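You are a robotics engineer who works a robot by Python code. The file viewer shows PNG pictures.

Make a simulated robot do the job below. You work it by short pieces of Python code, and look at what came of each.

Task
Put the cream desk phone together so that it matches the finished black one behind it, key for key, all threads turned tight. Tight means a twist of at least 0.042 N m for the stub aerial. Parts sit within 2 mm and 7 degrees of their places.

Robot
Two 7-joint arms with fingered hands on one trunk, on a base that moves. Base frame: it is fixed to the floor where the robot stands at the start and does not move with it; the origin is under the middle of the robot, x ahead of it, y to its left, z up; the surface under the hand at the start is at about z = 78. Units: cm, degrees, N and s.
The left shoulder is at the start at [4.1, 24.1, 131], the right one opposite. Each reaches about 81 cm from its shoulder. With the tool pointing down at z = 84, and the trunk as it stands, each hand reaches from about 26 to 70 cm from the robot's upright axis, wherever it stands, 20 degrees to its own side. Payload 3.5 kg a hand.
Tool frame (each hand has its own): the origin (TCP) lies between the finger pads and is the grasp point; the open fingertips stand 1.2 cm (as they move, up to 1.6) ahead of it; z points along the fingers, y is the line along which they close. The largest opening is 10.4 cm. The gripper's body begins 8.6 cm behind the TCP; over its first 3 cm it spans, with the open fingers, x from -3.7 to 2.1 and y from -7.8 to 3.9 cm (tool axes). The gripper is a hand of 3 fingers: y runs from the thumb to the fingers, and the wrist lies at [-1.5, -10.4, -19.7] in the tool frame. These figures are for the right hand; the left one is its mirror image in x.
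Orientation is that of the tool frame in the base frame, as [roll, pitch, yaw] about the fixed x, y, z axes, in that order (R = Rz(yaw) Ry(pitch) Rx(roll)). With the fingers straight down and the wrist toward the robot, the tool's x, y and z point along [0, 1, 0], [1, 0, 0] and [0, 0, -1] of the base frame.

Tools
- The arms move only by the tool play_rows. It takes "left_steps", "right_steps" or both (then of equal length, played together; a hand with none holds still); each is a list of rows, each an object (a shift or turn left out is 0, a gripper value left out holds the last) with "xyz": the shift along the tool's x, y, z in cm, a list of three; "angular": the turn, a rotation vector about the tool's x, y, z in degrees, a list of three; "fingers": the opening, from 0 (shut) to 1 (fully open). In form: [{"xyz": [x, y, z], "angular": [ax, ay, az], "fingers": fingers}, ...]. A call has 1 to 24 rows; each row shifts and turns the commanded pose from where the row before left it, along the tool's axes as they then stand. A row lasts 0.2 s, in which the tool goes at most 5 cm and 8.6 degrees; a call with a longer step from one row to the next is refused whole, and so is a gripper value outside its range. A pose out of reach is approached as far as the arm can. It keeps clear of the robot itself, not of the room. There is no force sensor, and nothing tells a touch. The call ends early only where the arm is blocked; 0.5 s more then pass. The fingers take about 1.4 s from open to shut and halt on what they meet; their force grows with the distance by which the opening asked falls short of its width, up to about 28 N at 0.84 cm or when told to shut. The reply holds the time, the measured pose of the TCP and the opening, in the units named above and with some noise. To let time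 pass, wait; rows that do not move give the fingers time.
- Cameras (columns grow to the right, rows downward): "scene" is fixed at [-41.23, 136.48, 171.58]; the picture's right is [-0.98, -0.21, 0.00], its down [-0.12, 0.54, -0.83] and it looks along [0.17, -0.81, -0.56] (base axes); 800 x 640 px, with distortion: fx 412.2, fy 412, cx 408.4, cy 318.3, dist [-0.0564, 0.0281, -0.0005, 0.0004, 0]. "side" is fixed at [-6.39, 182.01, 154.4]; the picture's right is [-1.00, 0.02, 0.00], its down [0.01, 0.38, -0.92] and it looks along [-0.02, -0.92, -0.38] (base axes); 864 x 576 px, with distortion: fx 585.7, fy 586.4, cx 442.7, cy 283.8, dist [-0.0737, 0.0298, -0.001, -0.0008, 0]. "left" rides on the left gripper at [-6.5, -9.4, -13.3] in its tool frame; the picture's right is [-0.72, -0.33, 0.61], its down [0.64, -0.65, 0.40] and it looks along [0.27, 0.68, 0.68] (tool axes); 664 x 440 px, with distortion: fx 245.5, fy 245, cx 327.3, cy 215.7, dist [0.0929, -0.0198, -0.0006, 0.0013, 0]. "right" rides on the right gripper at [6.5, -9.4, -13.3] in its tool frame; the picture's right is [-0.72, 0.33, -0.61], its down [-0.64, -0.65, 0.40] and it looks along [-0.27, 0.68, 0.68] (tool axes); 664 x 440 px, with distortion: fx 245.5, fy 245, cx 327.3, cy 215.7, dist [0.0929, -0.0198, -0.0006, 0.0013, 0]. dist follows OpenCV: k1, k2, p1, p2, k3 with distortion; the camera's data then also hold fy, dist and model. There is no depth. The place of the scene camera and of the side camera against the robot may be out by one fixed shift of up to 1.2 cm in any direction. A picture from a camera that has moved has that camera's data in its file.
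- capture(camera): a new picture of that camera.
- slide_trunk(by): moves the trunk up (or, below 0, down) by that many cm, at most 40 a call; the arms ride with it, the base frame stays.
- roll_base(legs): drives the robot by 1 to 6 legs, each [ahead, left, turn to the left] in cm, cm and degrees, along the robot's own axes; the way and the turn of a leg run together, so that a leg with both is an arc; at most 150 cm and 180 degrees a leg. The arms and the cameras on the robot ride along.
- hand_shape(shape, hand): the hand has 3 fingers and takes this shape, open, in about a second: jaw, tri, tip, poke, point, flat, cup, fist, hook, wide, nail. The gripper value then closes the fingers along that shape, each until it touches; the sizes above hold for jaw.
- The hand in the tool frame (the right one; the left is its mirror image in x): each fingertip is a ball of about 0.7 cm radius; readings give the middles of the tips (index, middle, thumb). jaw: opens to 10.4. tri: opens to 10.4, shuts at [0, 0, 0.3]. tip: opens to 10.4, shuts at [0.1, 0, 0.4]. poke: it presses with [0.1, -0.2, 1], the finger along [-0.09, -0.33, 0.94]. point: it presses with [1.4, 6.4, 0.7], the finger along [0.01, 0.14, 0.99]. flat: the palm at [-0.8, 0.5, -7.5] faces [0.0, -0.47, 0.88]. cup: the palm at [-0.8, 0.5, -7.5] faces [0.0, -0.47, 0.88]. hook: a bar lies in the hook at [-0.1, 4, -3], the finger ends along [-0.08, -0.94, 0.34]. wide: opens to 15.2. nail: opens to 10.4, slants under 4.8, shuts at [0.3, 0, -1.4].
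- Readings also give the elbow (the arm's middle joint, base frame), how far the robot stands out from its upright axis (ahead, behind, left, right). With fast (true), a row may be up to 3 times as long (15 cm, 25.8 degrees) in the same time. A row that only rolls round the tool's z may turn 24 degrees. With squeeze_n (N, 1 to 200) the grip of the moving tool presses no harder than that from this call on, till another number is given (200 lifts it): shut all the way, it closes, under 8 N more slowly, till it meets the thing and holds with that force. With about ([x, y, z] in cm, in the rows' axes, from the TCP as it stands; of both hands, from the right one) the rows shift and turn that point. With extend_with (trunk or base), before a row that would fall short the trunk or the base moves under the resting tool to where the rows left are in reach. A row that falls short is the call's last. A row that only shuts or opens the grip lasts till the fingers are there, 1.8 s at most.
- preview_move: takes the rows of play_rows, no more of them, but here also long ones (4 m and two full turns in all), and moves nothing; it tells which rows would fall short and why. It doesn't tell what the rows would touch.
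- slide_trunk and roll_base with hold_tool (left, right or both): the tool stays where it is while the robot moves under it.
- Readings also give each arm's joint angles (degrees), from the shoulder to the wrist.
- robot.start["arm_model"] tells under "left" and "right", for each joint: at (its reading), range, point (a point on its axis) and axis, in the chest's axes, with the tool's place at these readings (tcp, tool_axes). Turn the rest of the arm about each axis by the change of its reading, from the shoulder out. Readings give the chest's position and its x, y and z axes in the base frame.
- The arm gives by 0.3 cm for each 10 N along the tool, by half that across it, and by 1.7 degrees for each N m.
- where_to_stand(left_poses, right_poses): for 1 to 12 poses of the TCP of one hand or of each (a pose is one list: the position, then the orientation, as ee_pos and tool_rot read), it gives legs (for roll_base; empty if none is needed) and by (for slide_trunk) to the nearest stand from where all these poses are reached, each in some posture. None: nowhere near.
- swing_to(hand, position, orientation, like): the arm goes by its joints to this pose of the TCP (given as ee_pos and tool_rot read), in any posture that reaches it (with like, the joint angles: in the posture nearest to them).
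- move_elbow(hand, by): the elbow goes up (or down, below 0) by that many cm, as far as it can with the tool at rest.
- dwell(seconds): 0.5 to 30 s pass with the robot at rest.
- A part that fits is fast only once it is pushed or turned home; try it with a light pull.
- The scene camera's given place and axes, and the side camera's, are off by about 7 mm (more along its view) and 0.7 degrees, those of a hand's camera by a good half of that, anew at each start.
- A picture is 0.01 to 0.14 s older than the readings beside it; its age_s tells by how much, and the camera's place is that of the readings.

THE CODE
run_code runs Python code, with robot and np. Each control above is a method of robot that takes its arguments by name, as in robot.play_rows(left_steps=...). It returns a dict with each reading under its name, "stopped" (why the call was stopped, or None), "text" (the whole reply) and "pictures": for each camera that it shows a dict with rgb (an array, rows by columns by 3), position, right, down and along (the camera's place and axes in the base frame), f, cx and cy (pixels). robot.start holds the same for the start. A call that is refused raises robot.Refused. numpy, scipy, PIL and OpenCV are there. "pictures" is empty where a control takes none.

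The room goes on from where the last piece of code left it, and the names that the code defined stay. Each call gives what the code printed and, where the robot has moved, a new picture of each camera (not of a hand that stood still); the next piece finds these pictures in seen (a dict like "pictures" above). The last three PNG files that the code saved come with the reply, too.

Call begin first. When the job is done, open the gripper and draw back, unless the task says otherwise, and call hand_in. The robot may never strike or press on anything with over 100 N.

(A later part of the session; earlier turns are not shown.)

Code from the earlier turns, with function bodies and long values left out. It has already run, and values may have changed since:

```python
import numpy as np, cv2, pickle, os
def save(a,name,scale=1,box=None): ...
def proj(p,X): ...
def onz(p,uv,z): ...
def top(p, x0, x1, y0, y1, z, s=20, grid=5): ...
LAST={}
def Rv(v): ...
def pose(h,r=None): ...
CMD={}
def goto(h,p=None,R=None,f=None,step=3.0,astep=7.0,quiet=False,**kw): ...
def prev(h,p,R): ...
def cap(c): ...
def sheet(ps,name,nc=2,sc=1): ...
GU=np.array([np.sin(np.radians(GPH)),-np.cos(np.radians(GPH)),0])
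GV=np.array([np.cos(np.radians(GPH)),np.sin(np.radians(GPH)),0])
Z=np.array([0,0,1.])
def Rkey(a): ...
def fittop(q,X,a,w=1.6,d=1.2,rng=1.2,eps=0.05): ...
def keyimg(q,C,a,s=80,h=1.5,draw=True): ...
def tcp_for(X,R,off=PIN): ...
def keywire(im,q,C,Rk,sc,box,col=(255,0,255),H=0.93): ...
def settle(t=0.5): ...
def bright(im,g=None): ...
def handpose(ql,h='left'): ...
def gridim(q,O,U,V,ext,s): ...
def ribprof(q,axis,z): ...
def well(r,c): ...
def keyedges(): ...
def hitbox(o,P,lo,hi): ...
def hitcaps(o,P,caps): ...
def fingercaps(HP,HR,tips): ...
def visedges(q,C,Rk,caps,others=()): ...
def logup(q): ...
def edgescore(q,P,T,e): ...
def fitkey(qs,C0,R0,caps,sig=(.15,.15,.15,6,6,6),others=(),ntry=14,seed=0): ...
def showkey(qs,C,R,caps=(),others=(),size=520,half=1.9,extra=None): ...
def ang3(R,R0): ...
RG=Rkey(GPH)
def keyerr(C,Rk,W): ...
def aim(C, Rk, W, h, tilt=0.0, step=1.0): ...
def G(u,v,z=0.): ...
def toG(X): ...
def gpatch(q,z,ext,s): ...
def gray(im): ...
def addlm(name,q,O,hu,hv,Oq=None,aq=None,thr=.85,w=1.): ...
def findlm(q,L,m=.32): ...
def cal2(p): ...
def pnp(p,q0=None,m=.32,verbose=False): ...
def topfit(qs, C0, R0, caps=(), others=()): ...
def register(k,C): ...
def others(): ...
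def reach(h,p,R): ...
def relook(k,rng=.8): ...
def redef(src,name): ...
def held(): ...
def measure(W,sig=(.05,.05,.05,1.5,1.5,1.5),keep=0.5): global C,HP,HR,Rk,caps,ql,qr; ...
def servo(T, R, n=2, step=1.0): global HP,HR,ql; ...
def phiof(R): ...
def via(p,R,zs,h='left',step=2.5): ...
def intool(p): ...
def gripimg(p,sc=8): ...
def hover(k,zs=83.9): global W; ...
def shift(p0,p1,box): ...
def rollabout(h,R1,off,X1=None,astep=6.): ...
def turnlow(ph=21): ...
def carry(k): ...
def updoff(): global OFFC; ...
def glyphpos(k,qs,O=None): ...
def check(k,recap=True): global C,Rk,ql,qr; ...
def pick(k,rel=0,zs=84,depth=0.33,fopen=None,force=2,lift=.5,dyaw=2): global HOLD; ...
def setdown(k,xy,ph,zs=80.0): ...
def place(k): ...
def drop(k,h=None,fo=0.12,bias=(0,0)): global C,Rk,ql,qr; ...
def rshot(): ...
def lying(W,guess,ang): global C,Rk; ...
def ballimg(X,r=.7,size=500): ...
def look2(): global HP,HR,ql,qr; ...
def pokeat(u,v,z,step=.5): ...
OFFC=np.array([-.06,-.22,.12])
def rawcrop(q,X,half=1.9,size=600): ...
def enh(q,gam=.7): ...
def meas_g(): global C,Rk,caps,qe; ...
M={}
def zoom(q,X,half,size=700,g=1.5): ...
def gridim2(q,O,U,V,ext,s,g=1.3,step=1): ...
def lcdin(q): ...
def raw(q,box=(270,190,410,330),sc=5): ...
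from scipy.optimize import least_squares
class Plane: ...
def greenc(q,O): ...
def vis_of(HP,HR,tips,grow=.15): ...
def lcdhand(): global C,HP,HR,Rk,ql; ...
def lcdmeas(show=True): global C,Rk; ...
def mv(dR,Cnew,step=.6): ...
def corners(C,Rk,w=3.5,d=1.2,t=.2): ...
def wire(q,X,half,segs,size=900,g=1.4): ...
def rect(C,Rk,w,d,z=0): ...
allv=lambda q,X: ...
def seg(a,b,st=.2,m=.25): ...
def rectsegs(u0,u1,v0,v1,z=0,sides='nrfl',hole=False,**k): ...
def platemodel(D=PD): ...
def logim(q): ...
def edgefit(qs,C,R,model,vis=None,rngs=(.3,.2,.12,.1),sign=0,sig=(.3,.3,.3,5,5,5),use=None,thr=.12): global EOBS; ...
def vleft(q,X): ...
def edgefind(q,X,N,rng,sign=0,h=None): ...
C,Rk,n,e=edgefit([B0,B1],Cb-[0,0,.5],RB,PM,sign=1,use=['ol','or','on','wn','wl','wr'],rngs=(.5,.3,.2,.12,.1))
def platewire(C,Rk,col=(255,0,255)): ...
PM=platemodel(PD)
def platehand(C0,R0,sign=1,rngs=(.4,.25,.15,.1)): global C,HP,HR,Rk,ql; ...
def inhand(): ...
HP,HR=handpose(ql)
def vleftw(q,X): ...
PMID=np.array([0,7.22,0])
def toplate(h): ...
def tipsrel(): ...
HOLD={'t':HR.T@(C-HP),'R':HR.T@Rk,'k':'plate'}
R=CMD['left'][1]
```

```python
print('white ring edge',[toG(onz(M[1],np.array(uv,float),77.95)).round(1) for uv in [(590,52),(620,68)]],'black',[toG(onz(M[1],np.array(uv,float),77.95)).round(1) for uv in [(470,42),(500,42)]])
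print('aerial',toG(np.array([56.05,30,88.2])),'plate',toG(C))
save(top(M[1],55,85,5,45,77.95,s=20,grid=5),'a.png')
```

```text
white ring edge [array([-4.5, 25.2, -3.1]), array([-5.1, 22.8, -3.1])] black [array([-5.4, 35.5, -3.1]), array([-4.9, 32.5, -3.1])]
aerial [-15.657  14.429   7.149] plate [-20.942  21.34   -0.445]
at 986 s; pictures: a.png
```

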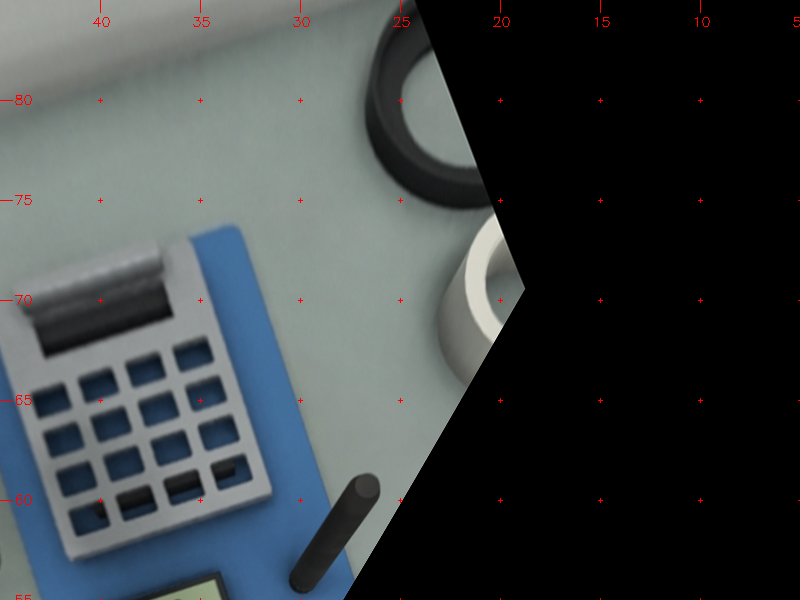

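```python
R=Rv(-1.5*GU)@Rv(-1.0*GV)@CMD['left'][1]
def carryto(X,step=1.6):
    goto('left',X-R@HOLD['t']-OFFC,R,step=step,quiet=True)
carryto(G(-20.9,21.6,.8),.6); carryto(G(-8.6,21.6,.9)); inhand()
assert HOLD['t'][2]<3 and LAST['left_finger_gap']>.2
print(HR.T@(C+Rk@PMID-HP))
```

```text
mid in hand [ 0.233 -0.157  0.916] ang [ 0.813  0.814 -0.12 ] rel [-3.887  1.602 -0.373] [186] 0.009 C-PC [12.156 -1.161  2.56 ] hand-cmd [-0.074 -0.229  0.119]
   gap 0.35 [array([0.65, 8.06, 0.6 ]), array([-0.99,  8.22,  0.66]), array([0.12, 6.35, 0.56])]
[ 0.233 -0.157  0.916]
at 989 s; pictures: scene, left, side
```

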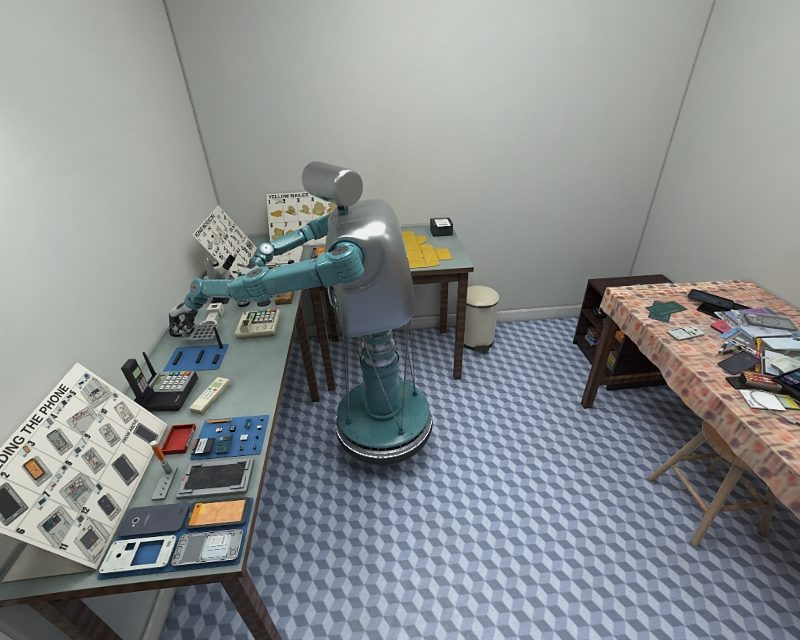

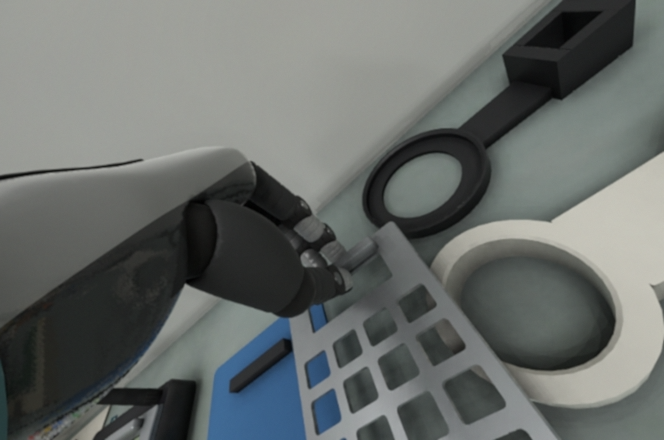

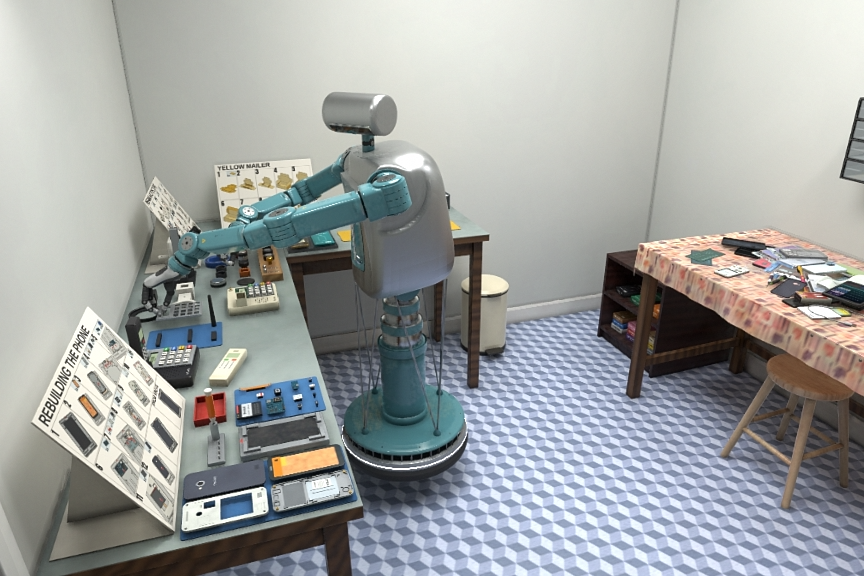

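```python
Pr,Rr=pose('right'); tr=[toG(Pr+Rr@t).round(1) for t in np.array(LAST['right_fingertips'])]; print(tr)
assert min(t[0] for t in tr)>7
carryto(G(-8.6,17,4.3)); carryto(G(-8.0,2,4.3),2.); carryto(G(0.1,-.1,4.2),1.8); carryto(G(0.1,-.1,2.6),.8); settle()
pr=cap('right'); pl=cap('left')
qr=pnp(pr,verbose=True); ql=pnp(pl,verbose=True)
save(qr['rgb'],'a.png',2)
```

```text
[array([8. , 9.4, 8.3]), array([11.6,  8.8, 10. ]), array([10.5,  8.5,  6.6])]
right [-0.052  0.09  -0.04   0.028 -0.024 -0.005] {'c1': 0.09, 'c2': 0.14, 'k5': 0.07, 'k8': 0.04, 'kEND': 0.08, 'kRDL': 0.03, 'kCALL': 0.05}
few landmarks left ['c2']
at 995 s; pictures: scene, left, side, a.png
```

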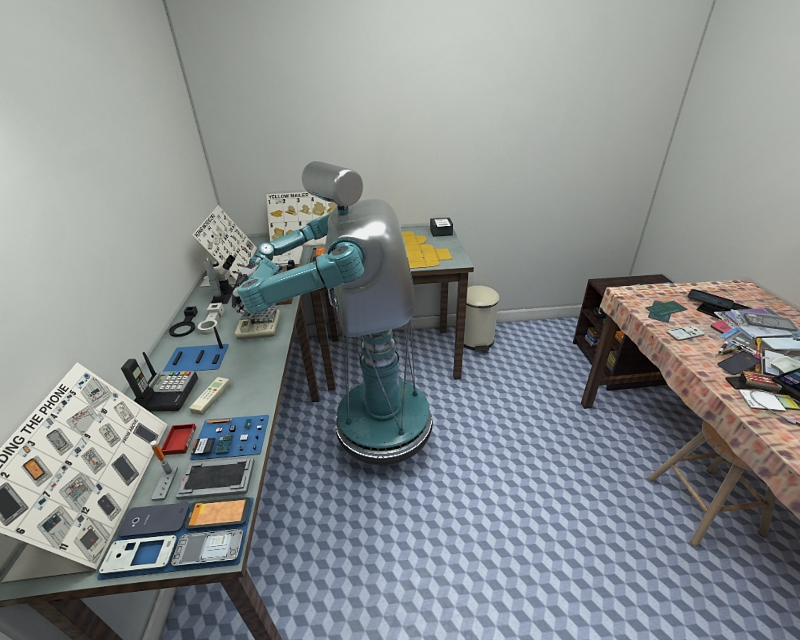

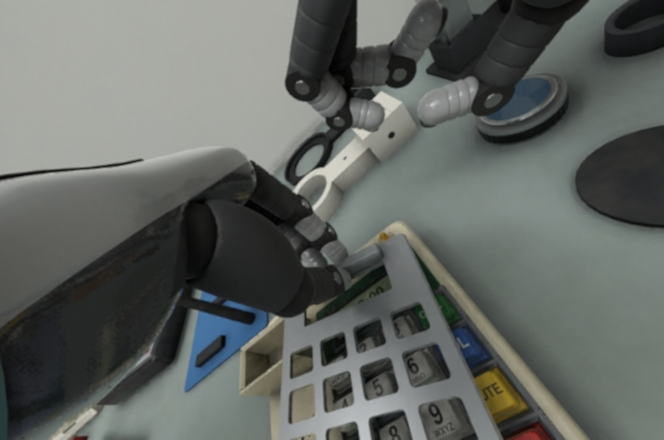

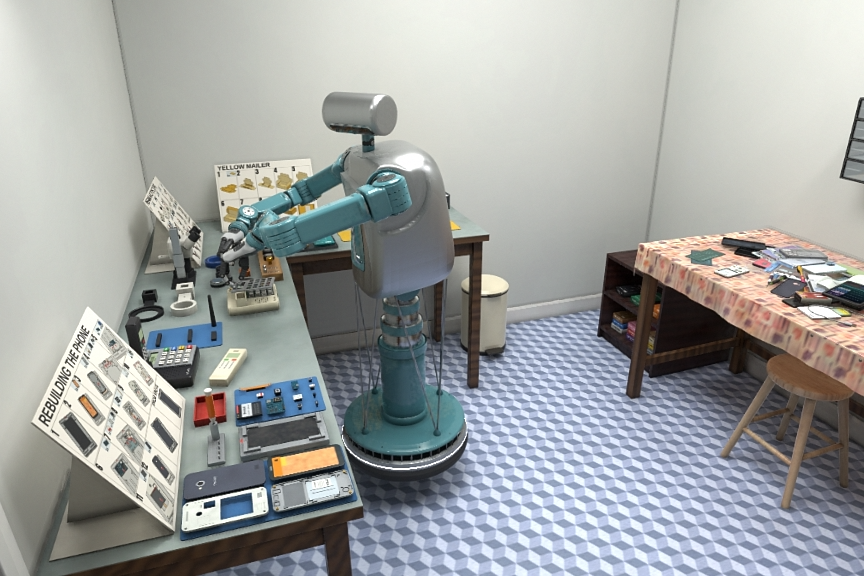

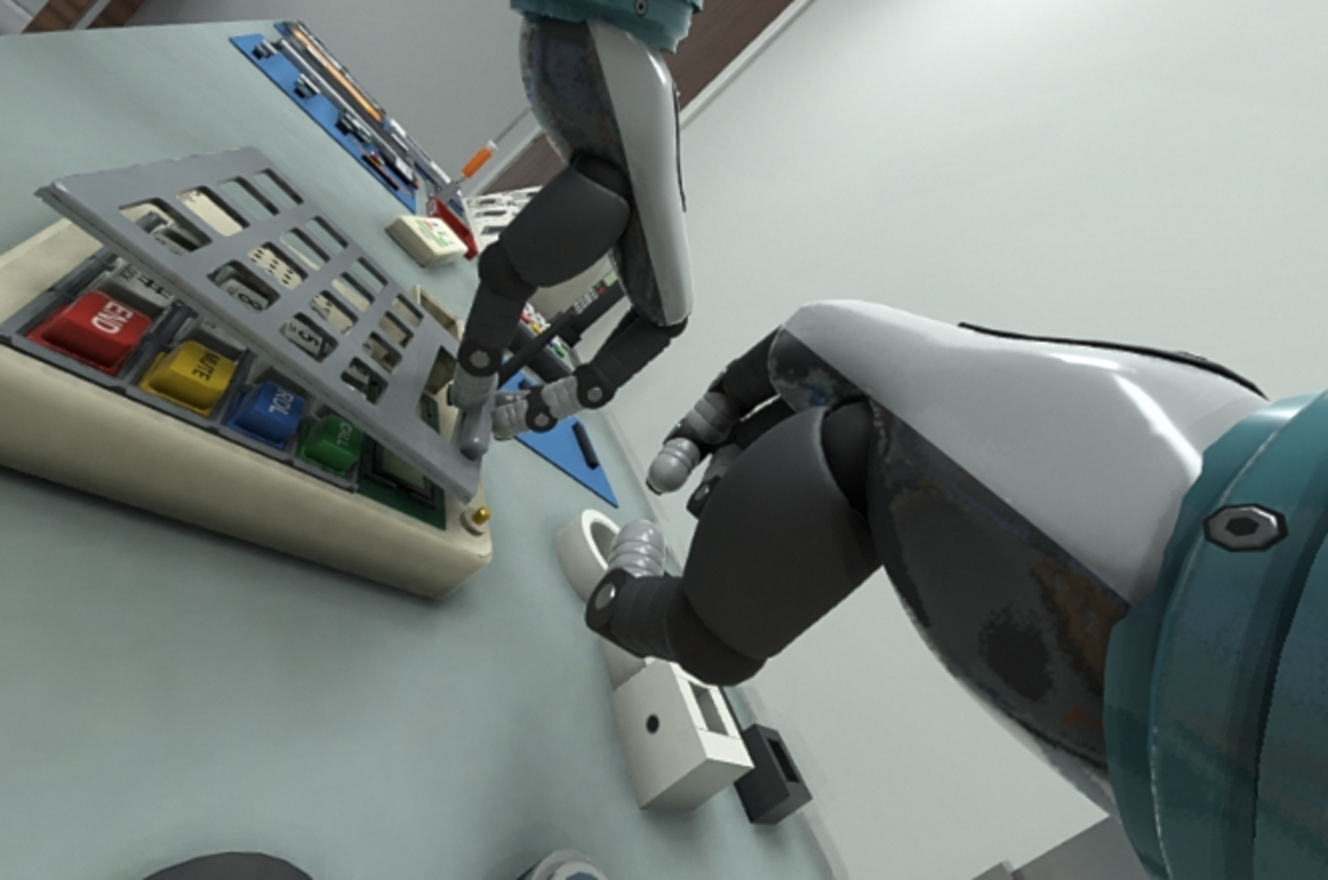

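```python
PS=G(.055,-.065,.5)
def vright(q,X):
    return ~hitcaps(q['position'],X,fingercaps(HP,HR,LAST['left_fingertips']))
def multi(qs,vis,C0,R0,tilts=(-6,-3,0,3),**k):
    best=None; piv=C0+R0@PMID
    for t in tilts:
        Rt=Rv(t*GU)@R0; r=edgefit(qs,piv-Rt@PMID,Rt,PM,vis=vis,**k)
        sc=sum((np.abs(o[4][o[2]])<.035).sum() for o in EOBS)
        if best is None or sc>best[0]: best=(sc,r)
    return best[1]+(int(best[0]),)
ql=cal2(pl); HP,HR=handpose(ql)
Cl,Rl,n,e,sc=multi([ql],[vleftw],HP+HR@HOLD['t'],HR@HOLD['R'],tilts=(-10,-8,-6,-4,-2,0,2)); print('left',(Cl-PS)@RG,ang3(Rl,RG),n,e,sc,HR.T@(Cl+Rl@PMID-HP))
Cr,Rr,n,e,sc=multi([qr],[vright],Cl,Rl,tilts=(-2,-1,0,1,2)); print('right',(Cr-PS)@RG,ang3(Rr,RG),n,e,sc)
sheet([wire(qr,Cr+1.5*GV,7.5,platewire(Cr,Rr),800),wire(ql,Cl+3*GV,7.5,platewire(Cl,Rl),800)],'a.png',2)
```

```text
left [ 0.19  -0.271  3.072] [-3.015  1.144  1.206] [112] 0.015 73 [ 0.209 -0.325  0.418]
right [ 0.548 -0.308  3.177] [-2.267  0.981 -1.082] [185] 0.014 80
at 995 s; pictures: a.png
```

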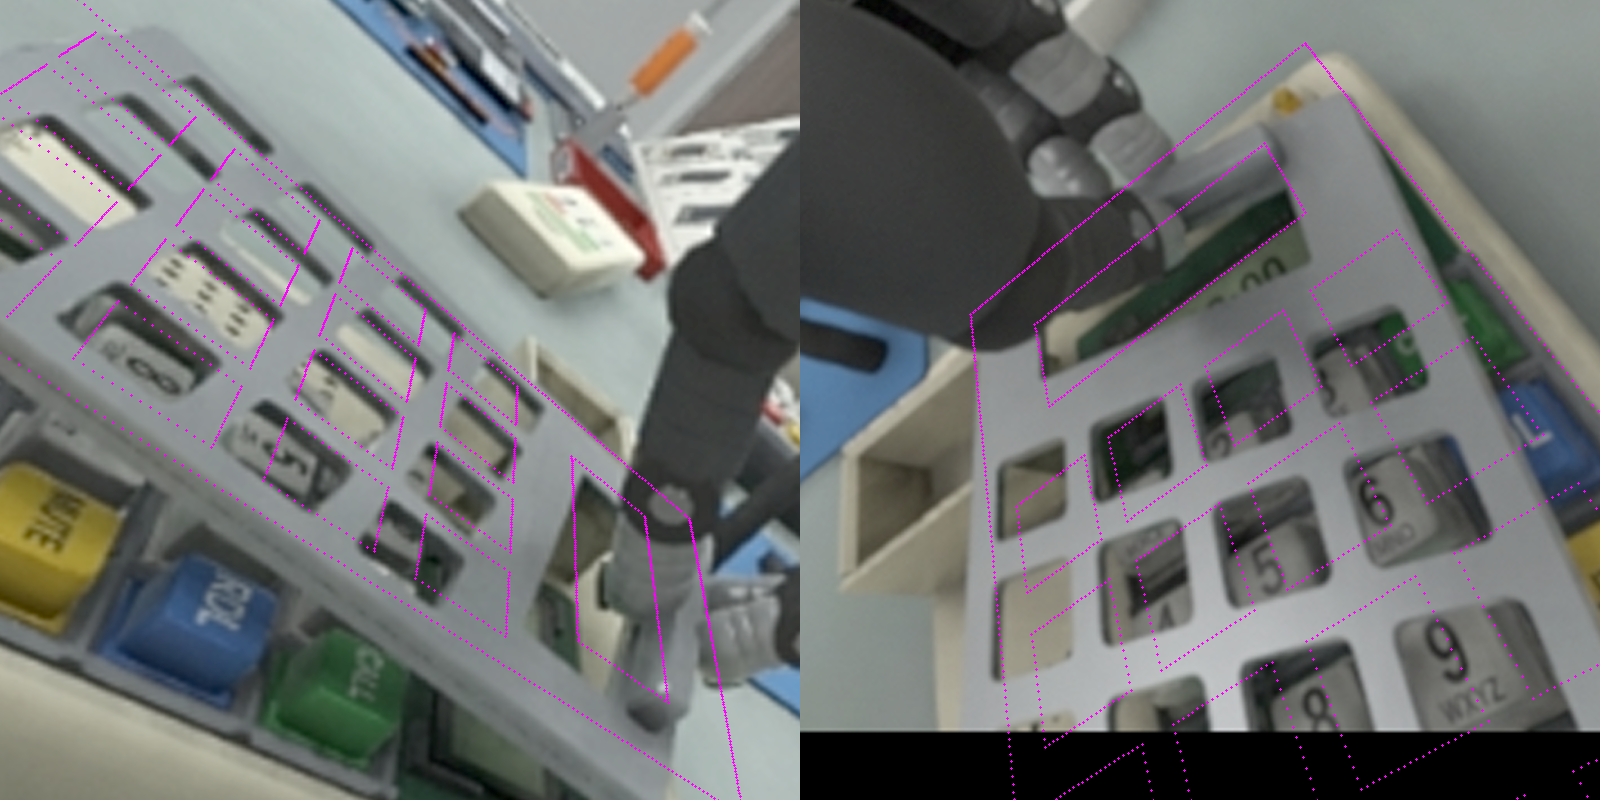

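```python
def hc(r,c): return [(c-1.5)*2.3,(1.5-r)*1.9,0]
obsL=[([5,8.03,0],(404,236)),([3.19,4.76,0],(392,288)),([-3.19,4.76,0],(306,327)),(hc(0,3),(406,324)),(hc(1,3),(421,365)),(hc(2,3),(445,419)),(hc(0,0),(301,362)),(hc(1,1),(340,392)),(hc(1,2),(378,379))]
obsR=[([5,-4.39,0],(28.5,92)),([-5,-4.39,0],(125,73)),([5,8.03,0],(236,247))]
def f(x):
    C=PS+x[:3]; Rk=RG@Rv(x[3:]); return np.concatenate([proj(ql,C+Rk@np.array(p))-u for p,u in obsL]+[proj(qr,C+Rk@np.array(p))-u for p,u in obsR])
r=least_squares(f,[0,0,3,-10,0,0]); print(r.x,r.fun.round(1)); C=PS+r.x[:3]; Rk=RG@Rv(r.x[3:])
Cl,Rl,n,e,sc=multi([ql],[vleftw],C,Rk,tilts=(-1,0,1)); print('left',(Cl-PS)@RG,ang3(Rl,RG),n,e,sc,HR.T@(Cl+Rl@PMID-HP))
Cr,Rr,n,e,sc=multi([qr],[vright],C,Rk,tilts=(-1,0,1)); print('right',(Cr-PS)@RG,ang3(Rr,RG),n,e,sc)
C,Rk=Cl,Rl; tipsrel()
sheet([wire(qr,Cr+1.5*GV,7.5,platewire(Cr,Rr),800),wire(ql,Cl+3*GV,7.5,platewire(Cl,Rl),800)],'a.png',2)
save(zoom(qr,Cr+Rr@PMID,3,700),'b.png')
```

```text
[-0.278  1.26   2.367 -5.557  3.978 -8.842] [-2.2 -1.6 -0.7  1.2  0.   1.6  0.9 -3.5  0.9 -1.8 -2.6  2.1  1.8  0.9 -2.4 -0.7 -1.1 -1.2 -2.7 -1.  -0.3  0.  -1.2  4.2]
left [-1.058 -0.005  2.789] [-5.645  5.383 -9.137] [155] 0.009 121 [ 0.207 -0.25   1.107]
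right [-1.28   0.067  2.46 ] [-3.53   3.235 -9.598] [352] 0.012 225
   gap 0.37 [array([0.62, 8.06, 1.  ]), array([-1.2 ,  8.17,  0.8 ]), array([0.25, 6.32, 0.58])]
at 995 s; pictures: a.png, b.png
```

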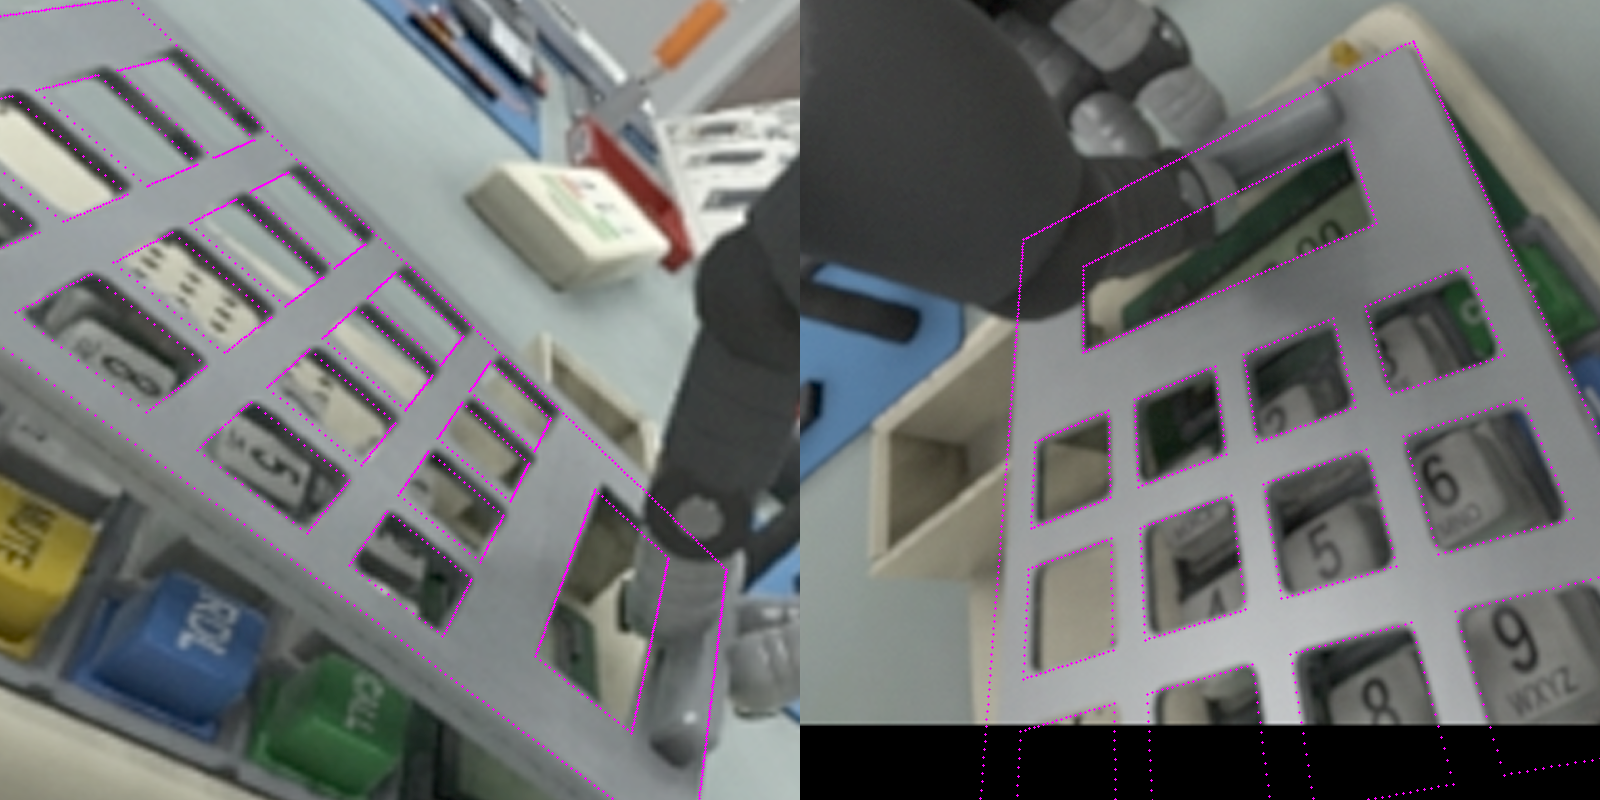

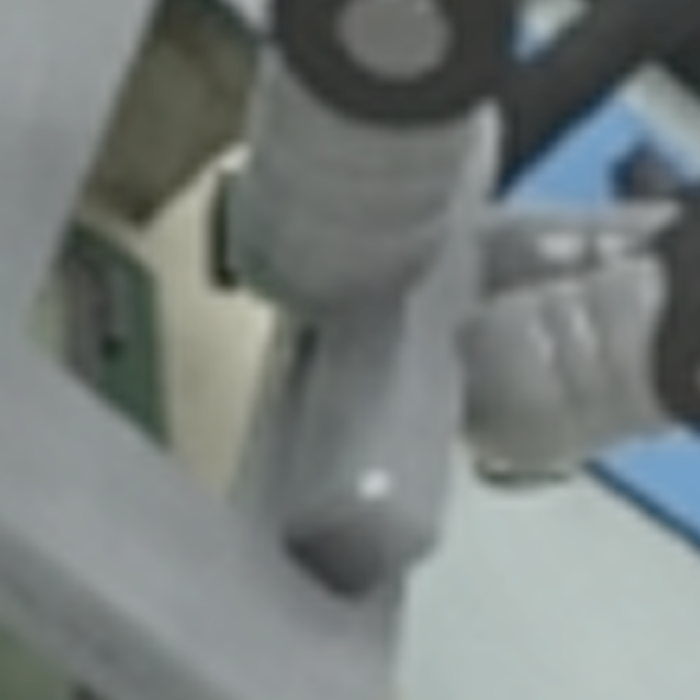

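```python
_ef=edgefind
def edgefind(q,X,N,rng,sign=0,h=None):
    if sign!='auto': return _ef(q,X,N,rng,sign)
    d=q['position']-X; face=(N*d).sum(1)/np.linalg.norm(d,axis=1)>.06
    o1,s1=_ef(q,X,N,rng,1); o0,s0=_ef(q,X,N,rng,0)
    return np.where(face,o1,o0),np.where(face,s1,s0)
Cl,Rl,n,e,sc=multi([ql],[vleftw],Cl,Rl,tilts=(-1,0,1),sign='auto'); print('left',(Cl-PS)@RG,ang3(Rl,RG),n,e,sc,HR.T@(Cl+Rl@PMID-HP))
Cr,Rr,n,e,sc=multi([qr],[vright],Cl,Rl,tilts=(-2,-1,0,1,2),sign='auto'); print('right',(Cr-PS)@RG,ang3(Rr,RG),n,e,sc)
def pcorners(C,Rk,t=.5): return np.array([toG(C+Rk@[a,b,-t]) for a,b in [(-5,-4.39),(5,-4.39),(5,8.03),(-5,8.03),(-5,4.6)]]).round(2)
print(pcorners(Cr,Rr)); print(LAST['left_fingertips'])
sheet([wire(qr,Cr+1.5*GV,7.5,platewire(Cr,Rr),800),wire(ql,Cl+3*GV,7.5,platewire(Cl,Rl),800)],'a.png',2)
```

```text
left [-1.058 -0.006  2.792] [-5.677  5.405 -9.124] [151] 0.009 117 [ 0.209 -0.251  1.108]
right [-1.357  0.085  2.57 ] [-3.47   5.042 -9.728] [360] 0.008 291
[[-6.99 -3.47  3.28]
 [ 2.83 -5.18  2.46]
 [ 4.89  7.04  1.62]
 [-4.92  8.75  2.44]
 [-5.49  5.38  2.67]]
[[-0.65, 0.65, 0.37], [1.14, 1.04, 0.44], [0.03, -1.04, 0.37]]
at 995 s; pictures: a.png
```

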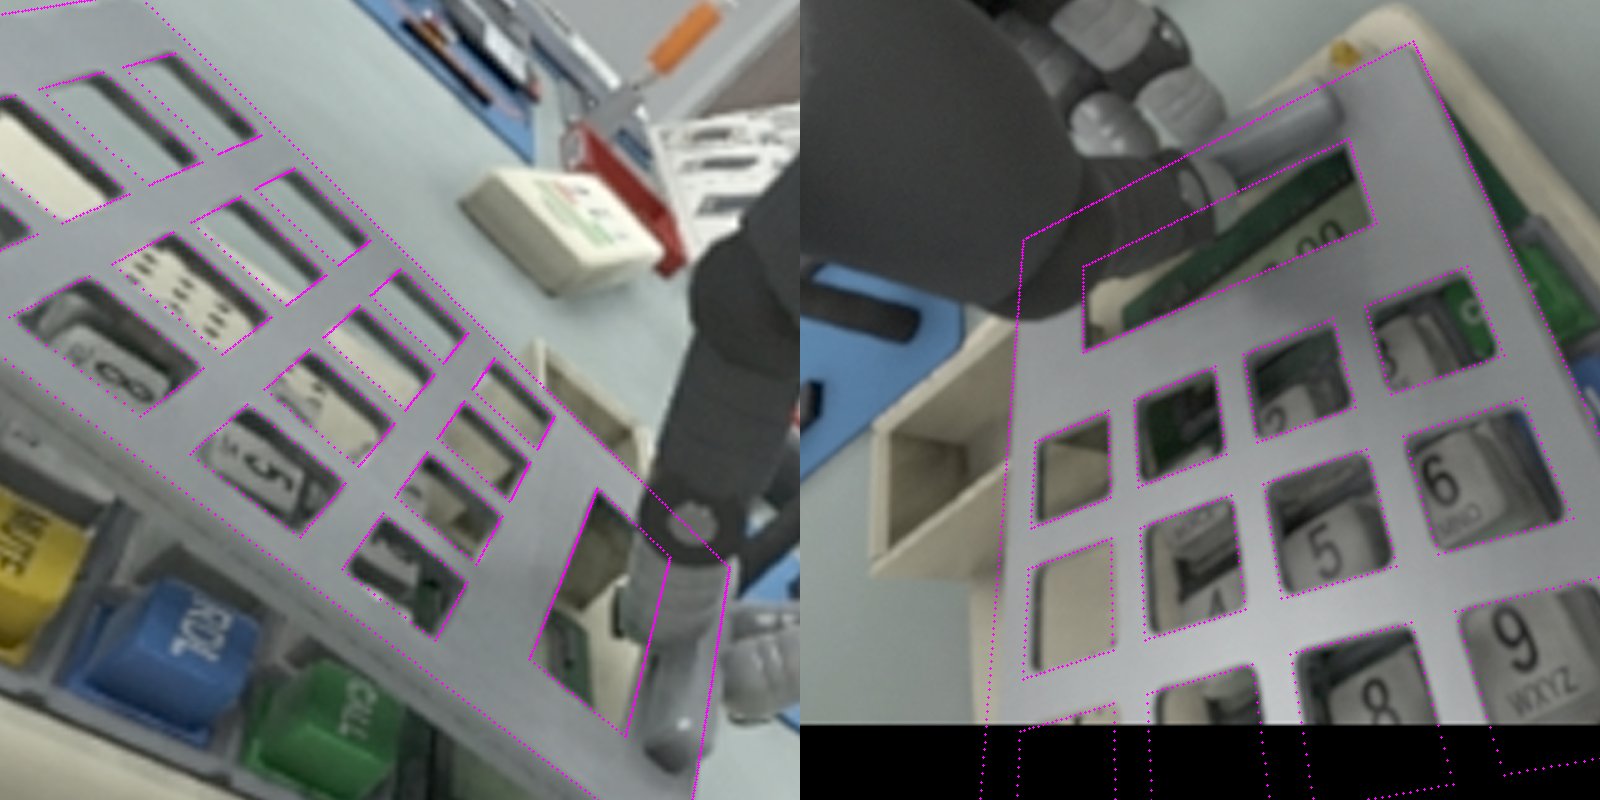

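```python
print(pose('left')[0]-CMD['left'][0],ang3(pose('left')[1],CMD['left'][1]),LAST['left_joint angles'])
QR0=qr
def rcam():
    p=cap('right'); q=dict(QR0); q['rgb']=p['rgb']; 
    for k in list(q): 
        if k.startswith('_'): q.pop(k)
    return q,p
def pmeas(C0,R0,tilts=(-3,-1.5,0,1.5,3),yaws=(0,),left=True):
    global C,Rk,qr,ql,HP,HR,Cl,Rl
    settle(); qr,p=rcam(); ql=cal2(cap('left')); HP,HR=handpose(ql); best=None
    for y in yaws:
        piv=C0+R0@PMID; R1=Rv(y*Z)@R0
        r=multi([qr],[vright],piv-R1@PMID,R1,tilts=tilts,sign='auto')
        if best is None or r[4]>best[4]: best=r
    C,Rk,n,e,sc=best
    print('plate',((C-PS)@RG).round(2),ang3(Rk,RG).round(2),n,e,sc,'gap',LAST['left_finger_gap'],LAST['left_fingertips'],'t',LAST['t'])
    return sc
def pmove(Cn,Rn,step=.6,astep=3):
    # bring the plate from its measured pose C,Rk to Cn,Rn
    P0,R0=CMD['left']; dR=Rn@Rk.T; goto('left',np.array(Cn)+dR@(P0-C),dR@R0,step=step,astep=astep,quiet=True); return np.array(Cn),Rn
C,Rk=Cr,Rr; piv=C+Rk@PMID; print(toG(piv))
R1=Rv(9.7*Z)@Rk; C1=G(.2,7.15,toG(piv)[2]+.25)-R1@PMID
sc=pmeas(*pmove(C1,R1),yaws=(0,-3,3)); print(pcorners(C,Rk))
save(wire(qr,C+1.5*GV,7.5,platewire(C,Rk),900),'a.png')
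```

```text
[-0.094 -0.25   0.267] [0.141 0.298 0.661] [84.7, 8.4, -97.1, 96.8, 30.2, -85.0, 96.5]
[-0.103  7.123  2.582]
plate [0.97 0.02 2.71] [ 0.88  3.45 -1.24] [186] 0.016 100 gap 0.26 [[-0.56, 0.7, 0.42], [1.14, 1.04, 0.44], [-0.02, -1.02, 0.32]] t 996.5
[[-4.09 -4.32  2.95]
 [ 5.89 -4.53  2.34]
 [ 6.16  7.89  2.53]
 [-3.82  8.1   3.13]
 [-3.89  4.67  3.08]]
at 996 s; pictures: scene, left, side, a.png
```

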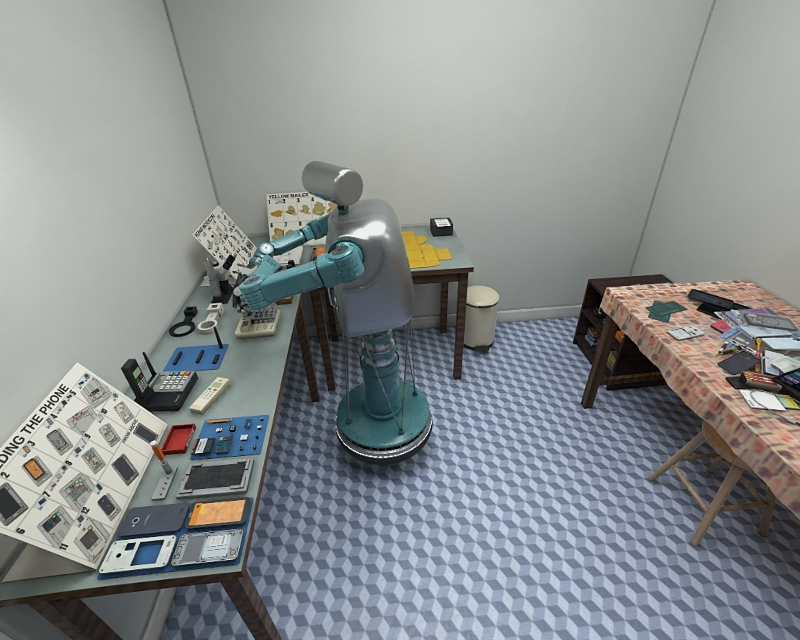

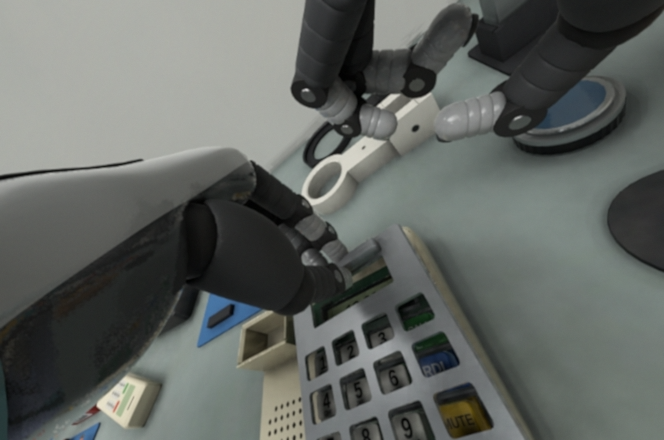

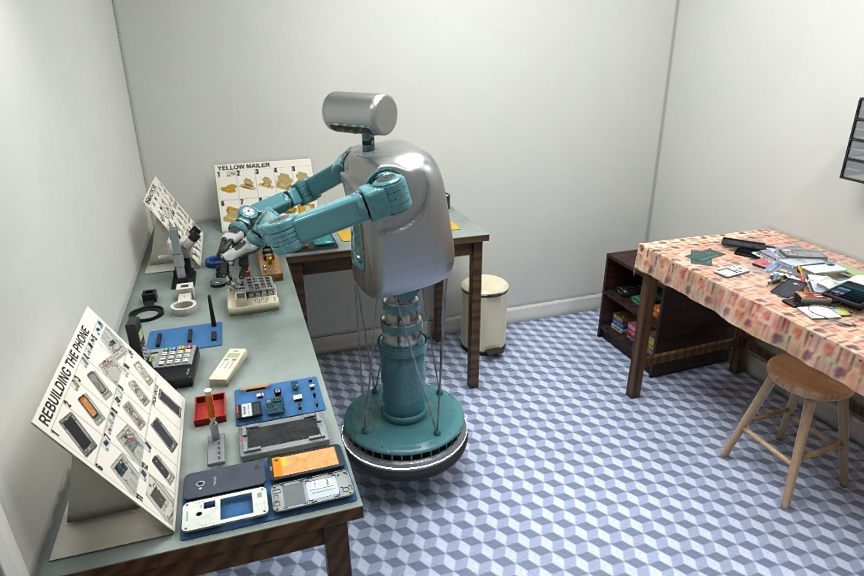

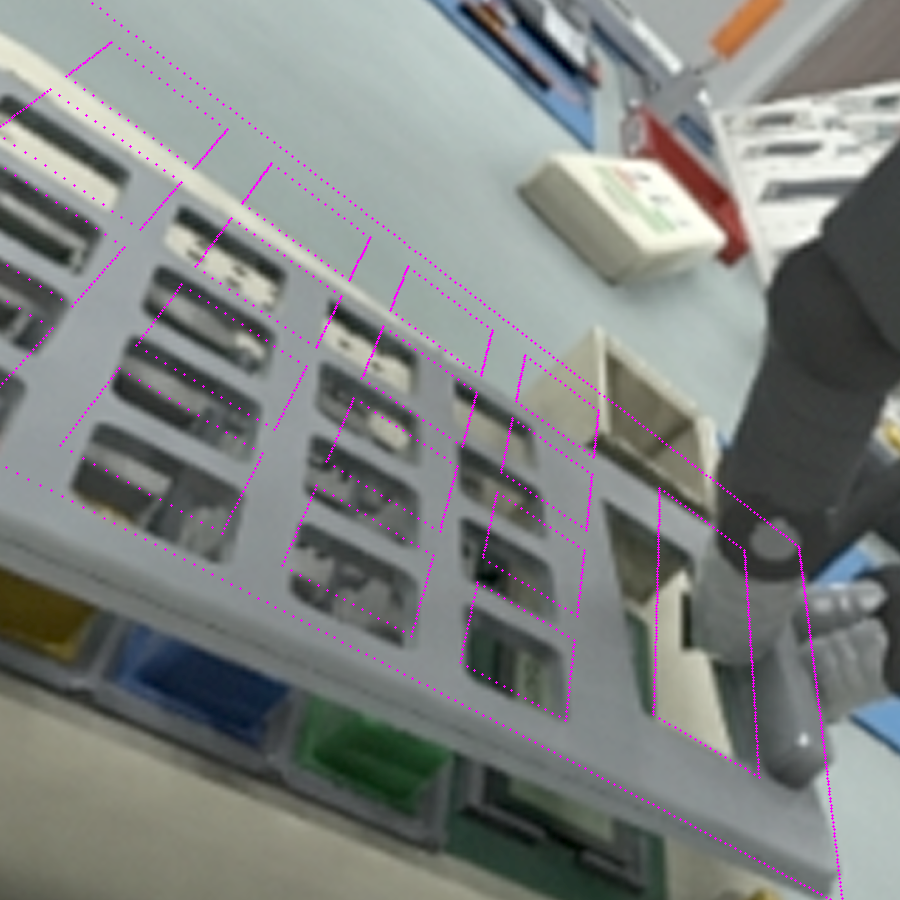

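```python
def coarse(q,vis,C,R,e=.09):
    P,T,N,tag=PM; X=C+P@R.T; Nn=N@R.T
    if '_b' not in q or q['_b'][0] is not q['rgb']: q['_b']=(q['rgb'],cv2.GaussianBlur(q['rgb'].astype(np.float32),(0,0),.7))
    uv=proj(q,np.stack([X-e*1.6*Nn,X+e*1.6*Nn,X-.2*Nn])).astype(np.float32); S=cv2.remap(q['_b'][1],uv[...,0],uv[...,1],cv2.INTER_LINEAR)
    hh,ww=q['rgb'].shape[:2]; m=(uv[0,:,0]>3)&(uv[0,:,0]<ww-4)&(uv[0,:,1]>3)&(uv[0,:,1]<hh-4)&vis
    ref=np.median(S[2][m],0); d=lambda a: np.linalg.norm(np.log((a+10)/(ref+10)),axis=1)
    return (np.minimum(d(S[1]),.7)-np.minimum(d(S[2]),.7))[m].sum()/(m.sum()+30)
def search(q,visf,piv,R0,rt=8,rr=5,ry=10,dp=.25,n=2500,seed=0):
    rs=np.random.RandomState(seed); vis=visf(q,piv-R0@PMID+PM[0]@R0.T); sg=np.array([dp,dp,dp,rt,rr,ry]); 
    def P(x): R=Rv(RG@x[3:])@R0; return piv+x[:3]-R@PMID,R
    xs=rs.uniform(-1,1,(n,6))*sg; s=np.array([coarse(q,vis,*P(x)) for x in xs])
    for k in (.25,.1):
        el=xs[np.argsort(-s)[:15]]; xs=np.vstack([el,np.repeat(el,40,0)+rs.randn(600,6)*sg*k]); s=np.array([coarse(q,vis,*P(x)) for x in xs])
    best=None
    for x in xs[np.argsort(-s)[:3]]:
        r=multi([q],[visf],*P(x),tilts=(0,),sign='auto')
        if best is None or r[4]>best[4]: best=r
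    return best
import time; t0=time.time()
piv=HP+HR@[.21,-.22,1.0]
Cl,Rl,n,e,sc=search(ql,vleftw,piv,RG); print('left',(Cl-PS)@RG,ang3(Rl,RG),n,e,sc,HR.T@(Cl+Rl@PMID-HP))
C,Rk,n,e,sc=search(qr,vright,Cl+Rl@PMID,Rl,3,3,3,.3,800); print('right',(C-PS)@RG,ang3(Rk,RG),n,e,sc,time.time()-t0); print(pcorners(C,Rk))
sheet([wire(qr,C+1.5*GV,7.5,platewire(C,Rk),800),wire(ql,Cl+3*GV,7.5,platewire(Cl,Rl),800)],'a.png',2)
```

```text
left [0.746 0.11  1.716] [ 3.356 -0.913  3.423] [187] 0.012 164 [ 0.206 -0.036  1.228]
right [0.743 0.004 1.844] [ 2.807 -1.95   3.317] [406] 0.007 361 6.269572496414185
[[-3.92 -4.7   1.46]
 [ 6.06 -4.13  1.81]
 [ 5.33  8.26  2.41]
 [-4.64  7.69  2.05]
 [-4.44  4.27  1.89]]
at 996 s; pictures: a.png
```

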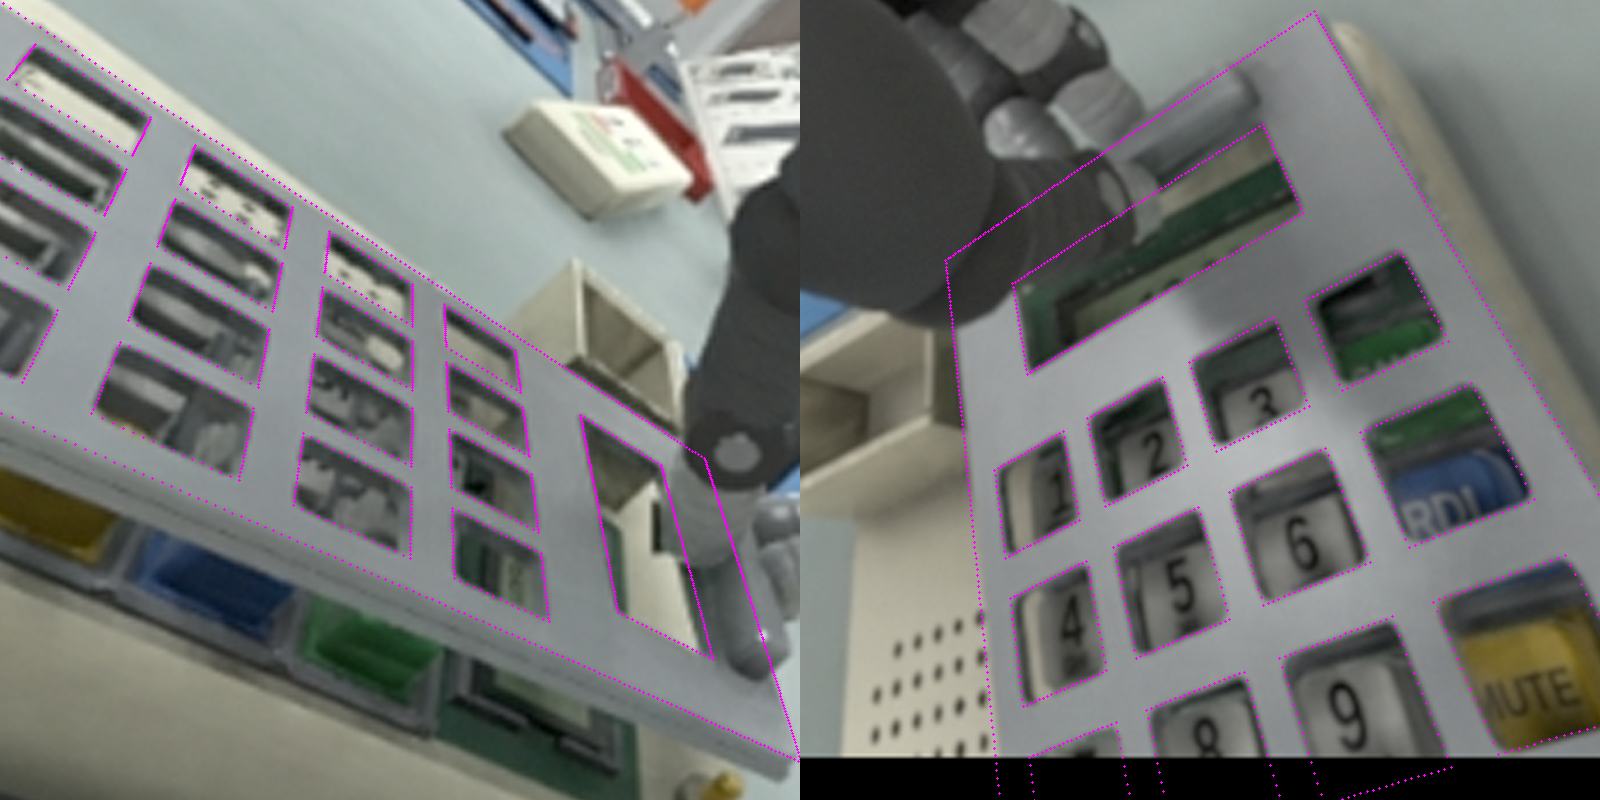

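```python
def pmeas(C0,R0,rng=(5,4,6,.3),n=1200):
    global C,Rk,qr,ql,HP,HR
    qr,p=rcam(); ql=cal2(cap('left')); HP,HR=handpose(ql)
    C,Rk,n,e,sc=multi([qr],[vright],C0,R0,tilts=(0,-1.5,1.5),sign='auto')
    if sc<270: C,Rk,n,e,sc=search(qr,vright,C0+R0@PMID,R0,*rng,n=2000)
    print('plate',((C-PS)@RG).round(2),ang3(Rk,RG).round(2),n,e,sc,'ridge in hand',(HR.T@(C+Rk@PMID-HP)).round(2),'gap',LAST['left_finger_gap'],LAST['left_fingertips'],'t',LAST['t'])
    return sc
sc=pmeas(*pmove(PS+[0,0,1.05]+.03*GU,RG,step=.45,astep=1.8)); print(pcorners(C,Rk))
sheet([wire(qr,C+1.5*GV,7.5,platewire(C,Rk),800),zoom(ql,C+3*GV,7.5,800)],'a.png',2)
```

```text
plate [0.05 0.08 1.03] [ 0.02 -0.11 -0.04] [400] 0.008 346 ridge in hand [ 0.24 -0.11  1.18] gap 0.26 [[-0.56, 0.7, 0.42], [1.14, 1.04, 0.44], [-0.02, -1.02, 0.32]] t 997.4
[[-4.9  -4.37  1.02]
 [ 5.1  -4.37  1.04]
 [ 5.11  8.05  1.04]
 [-4.89  8.05  1.02]
 [-4.89  4.62  1.02]]
at 997 s; pictures: scene, left, side, a.png
```

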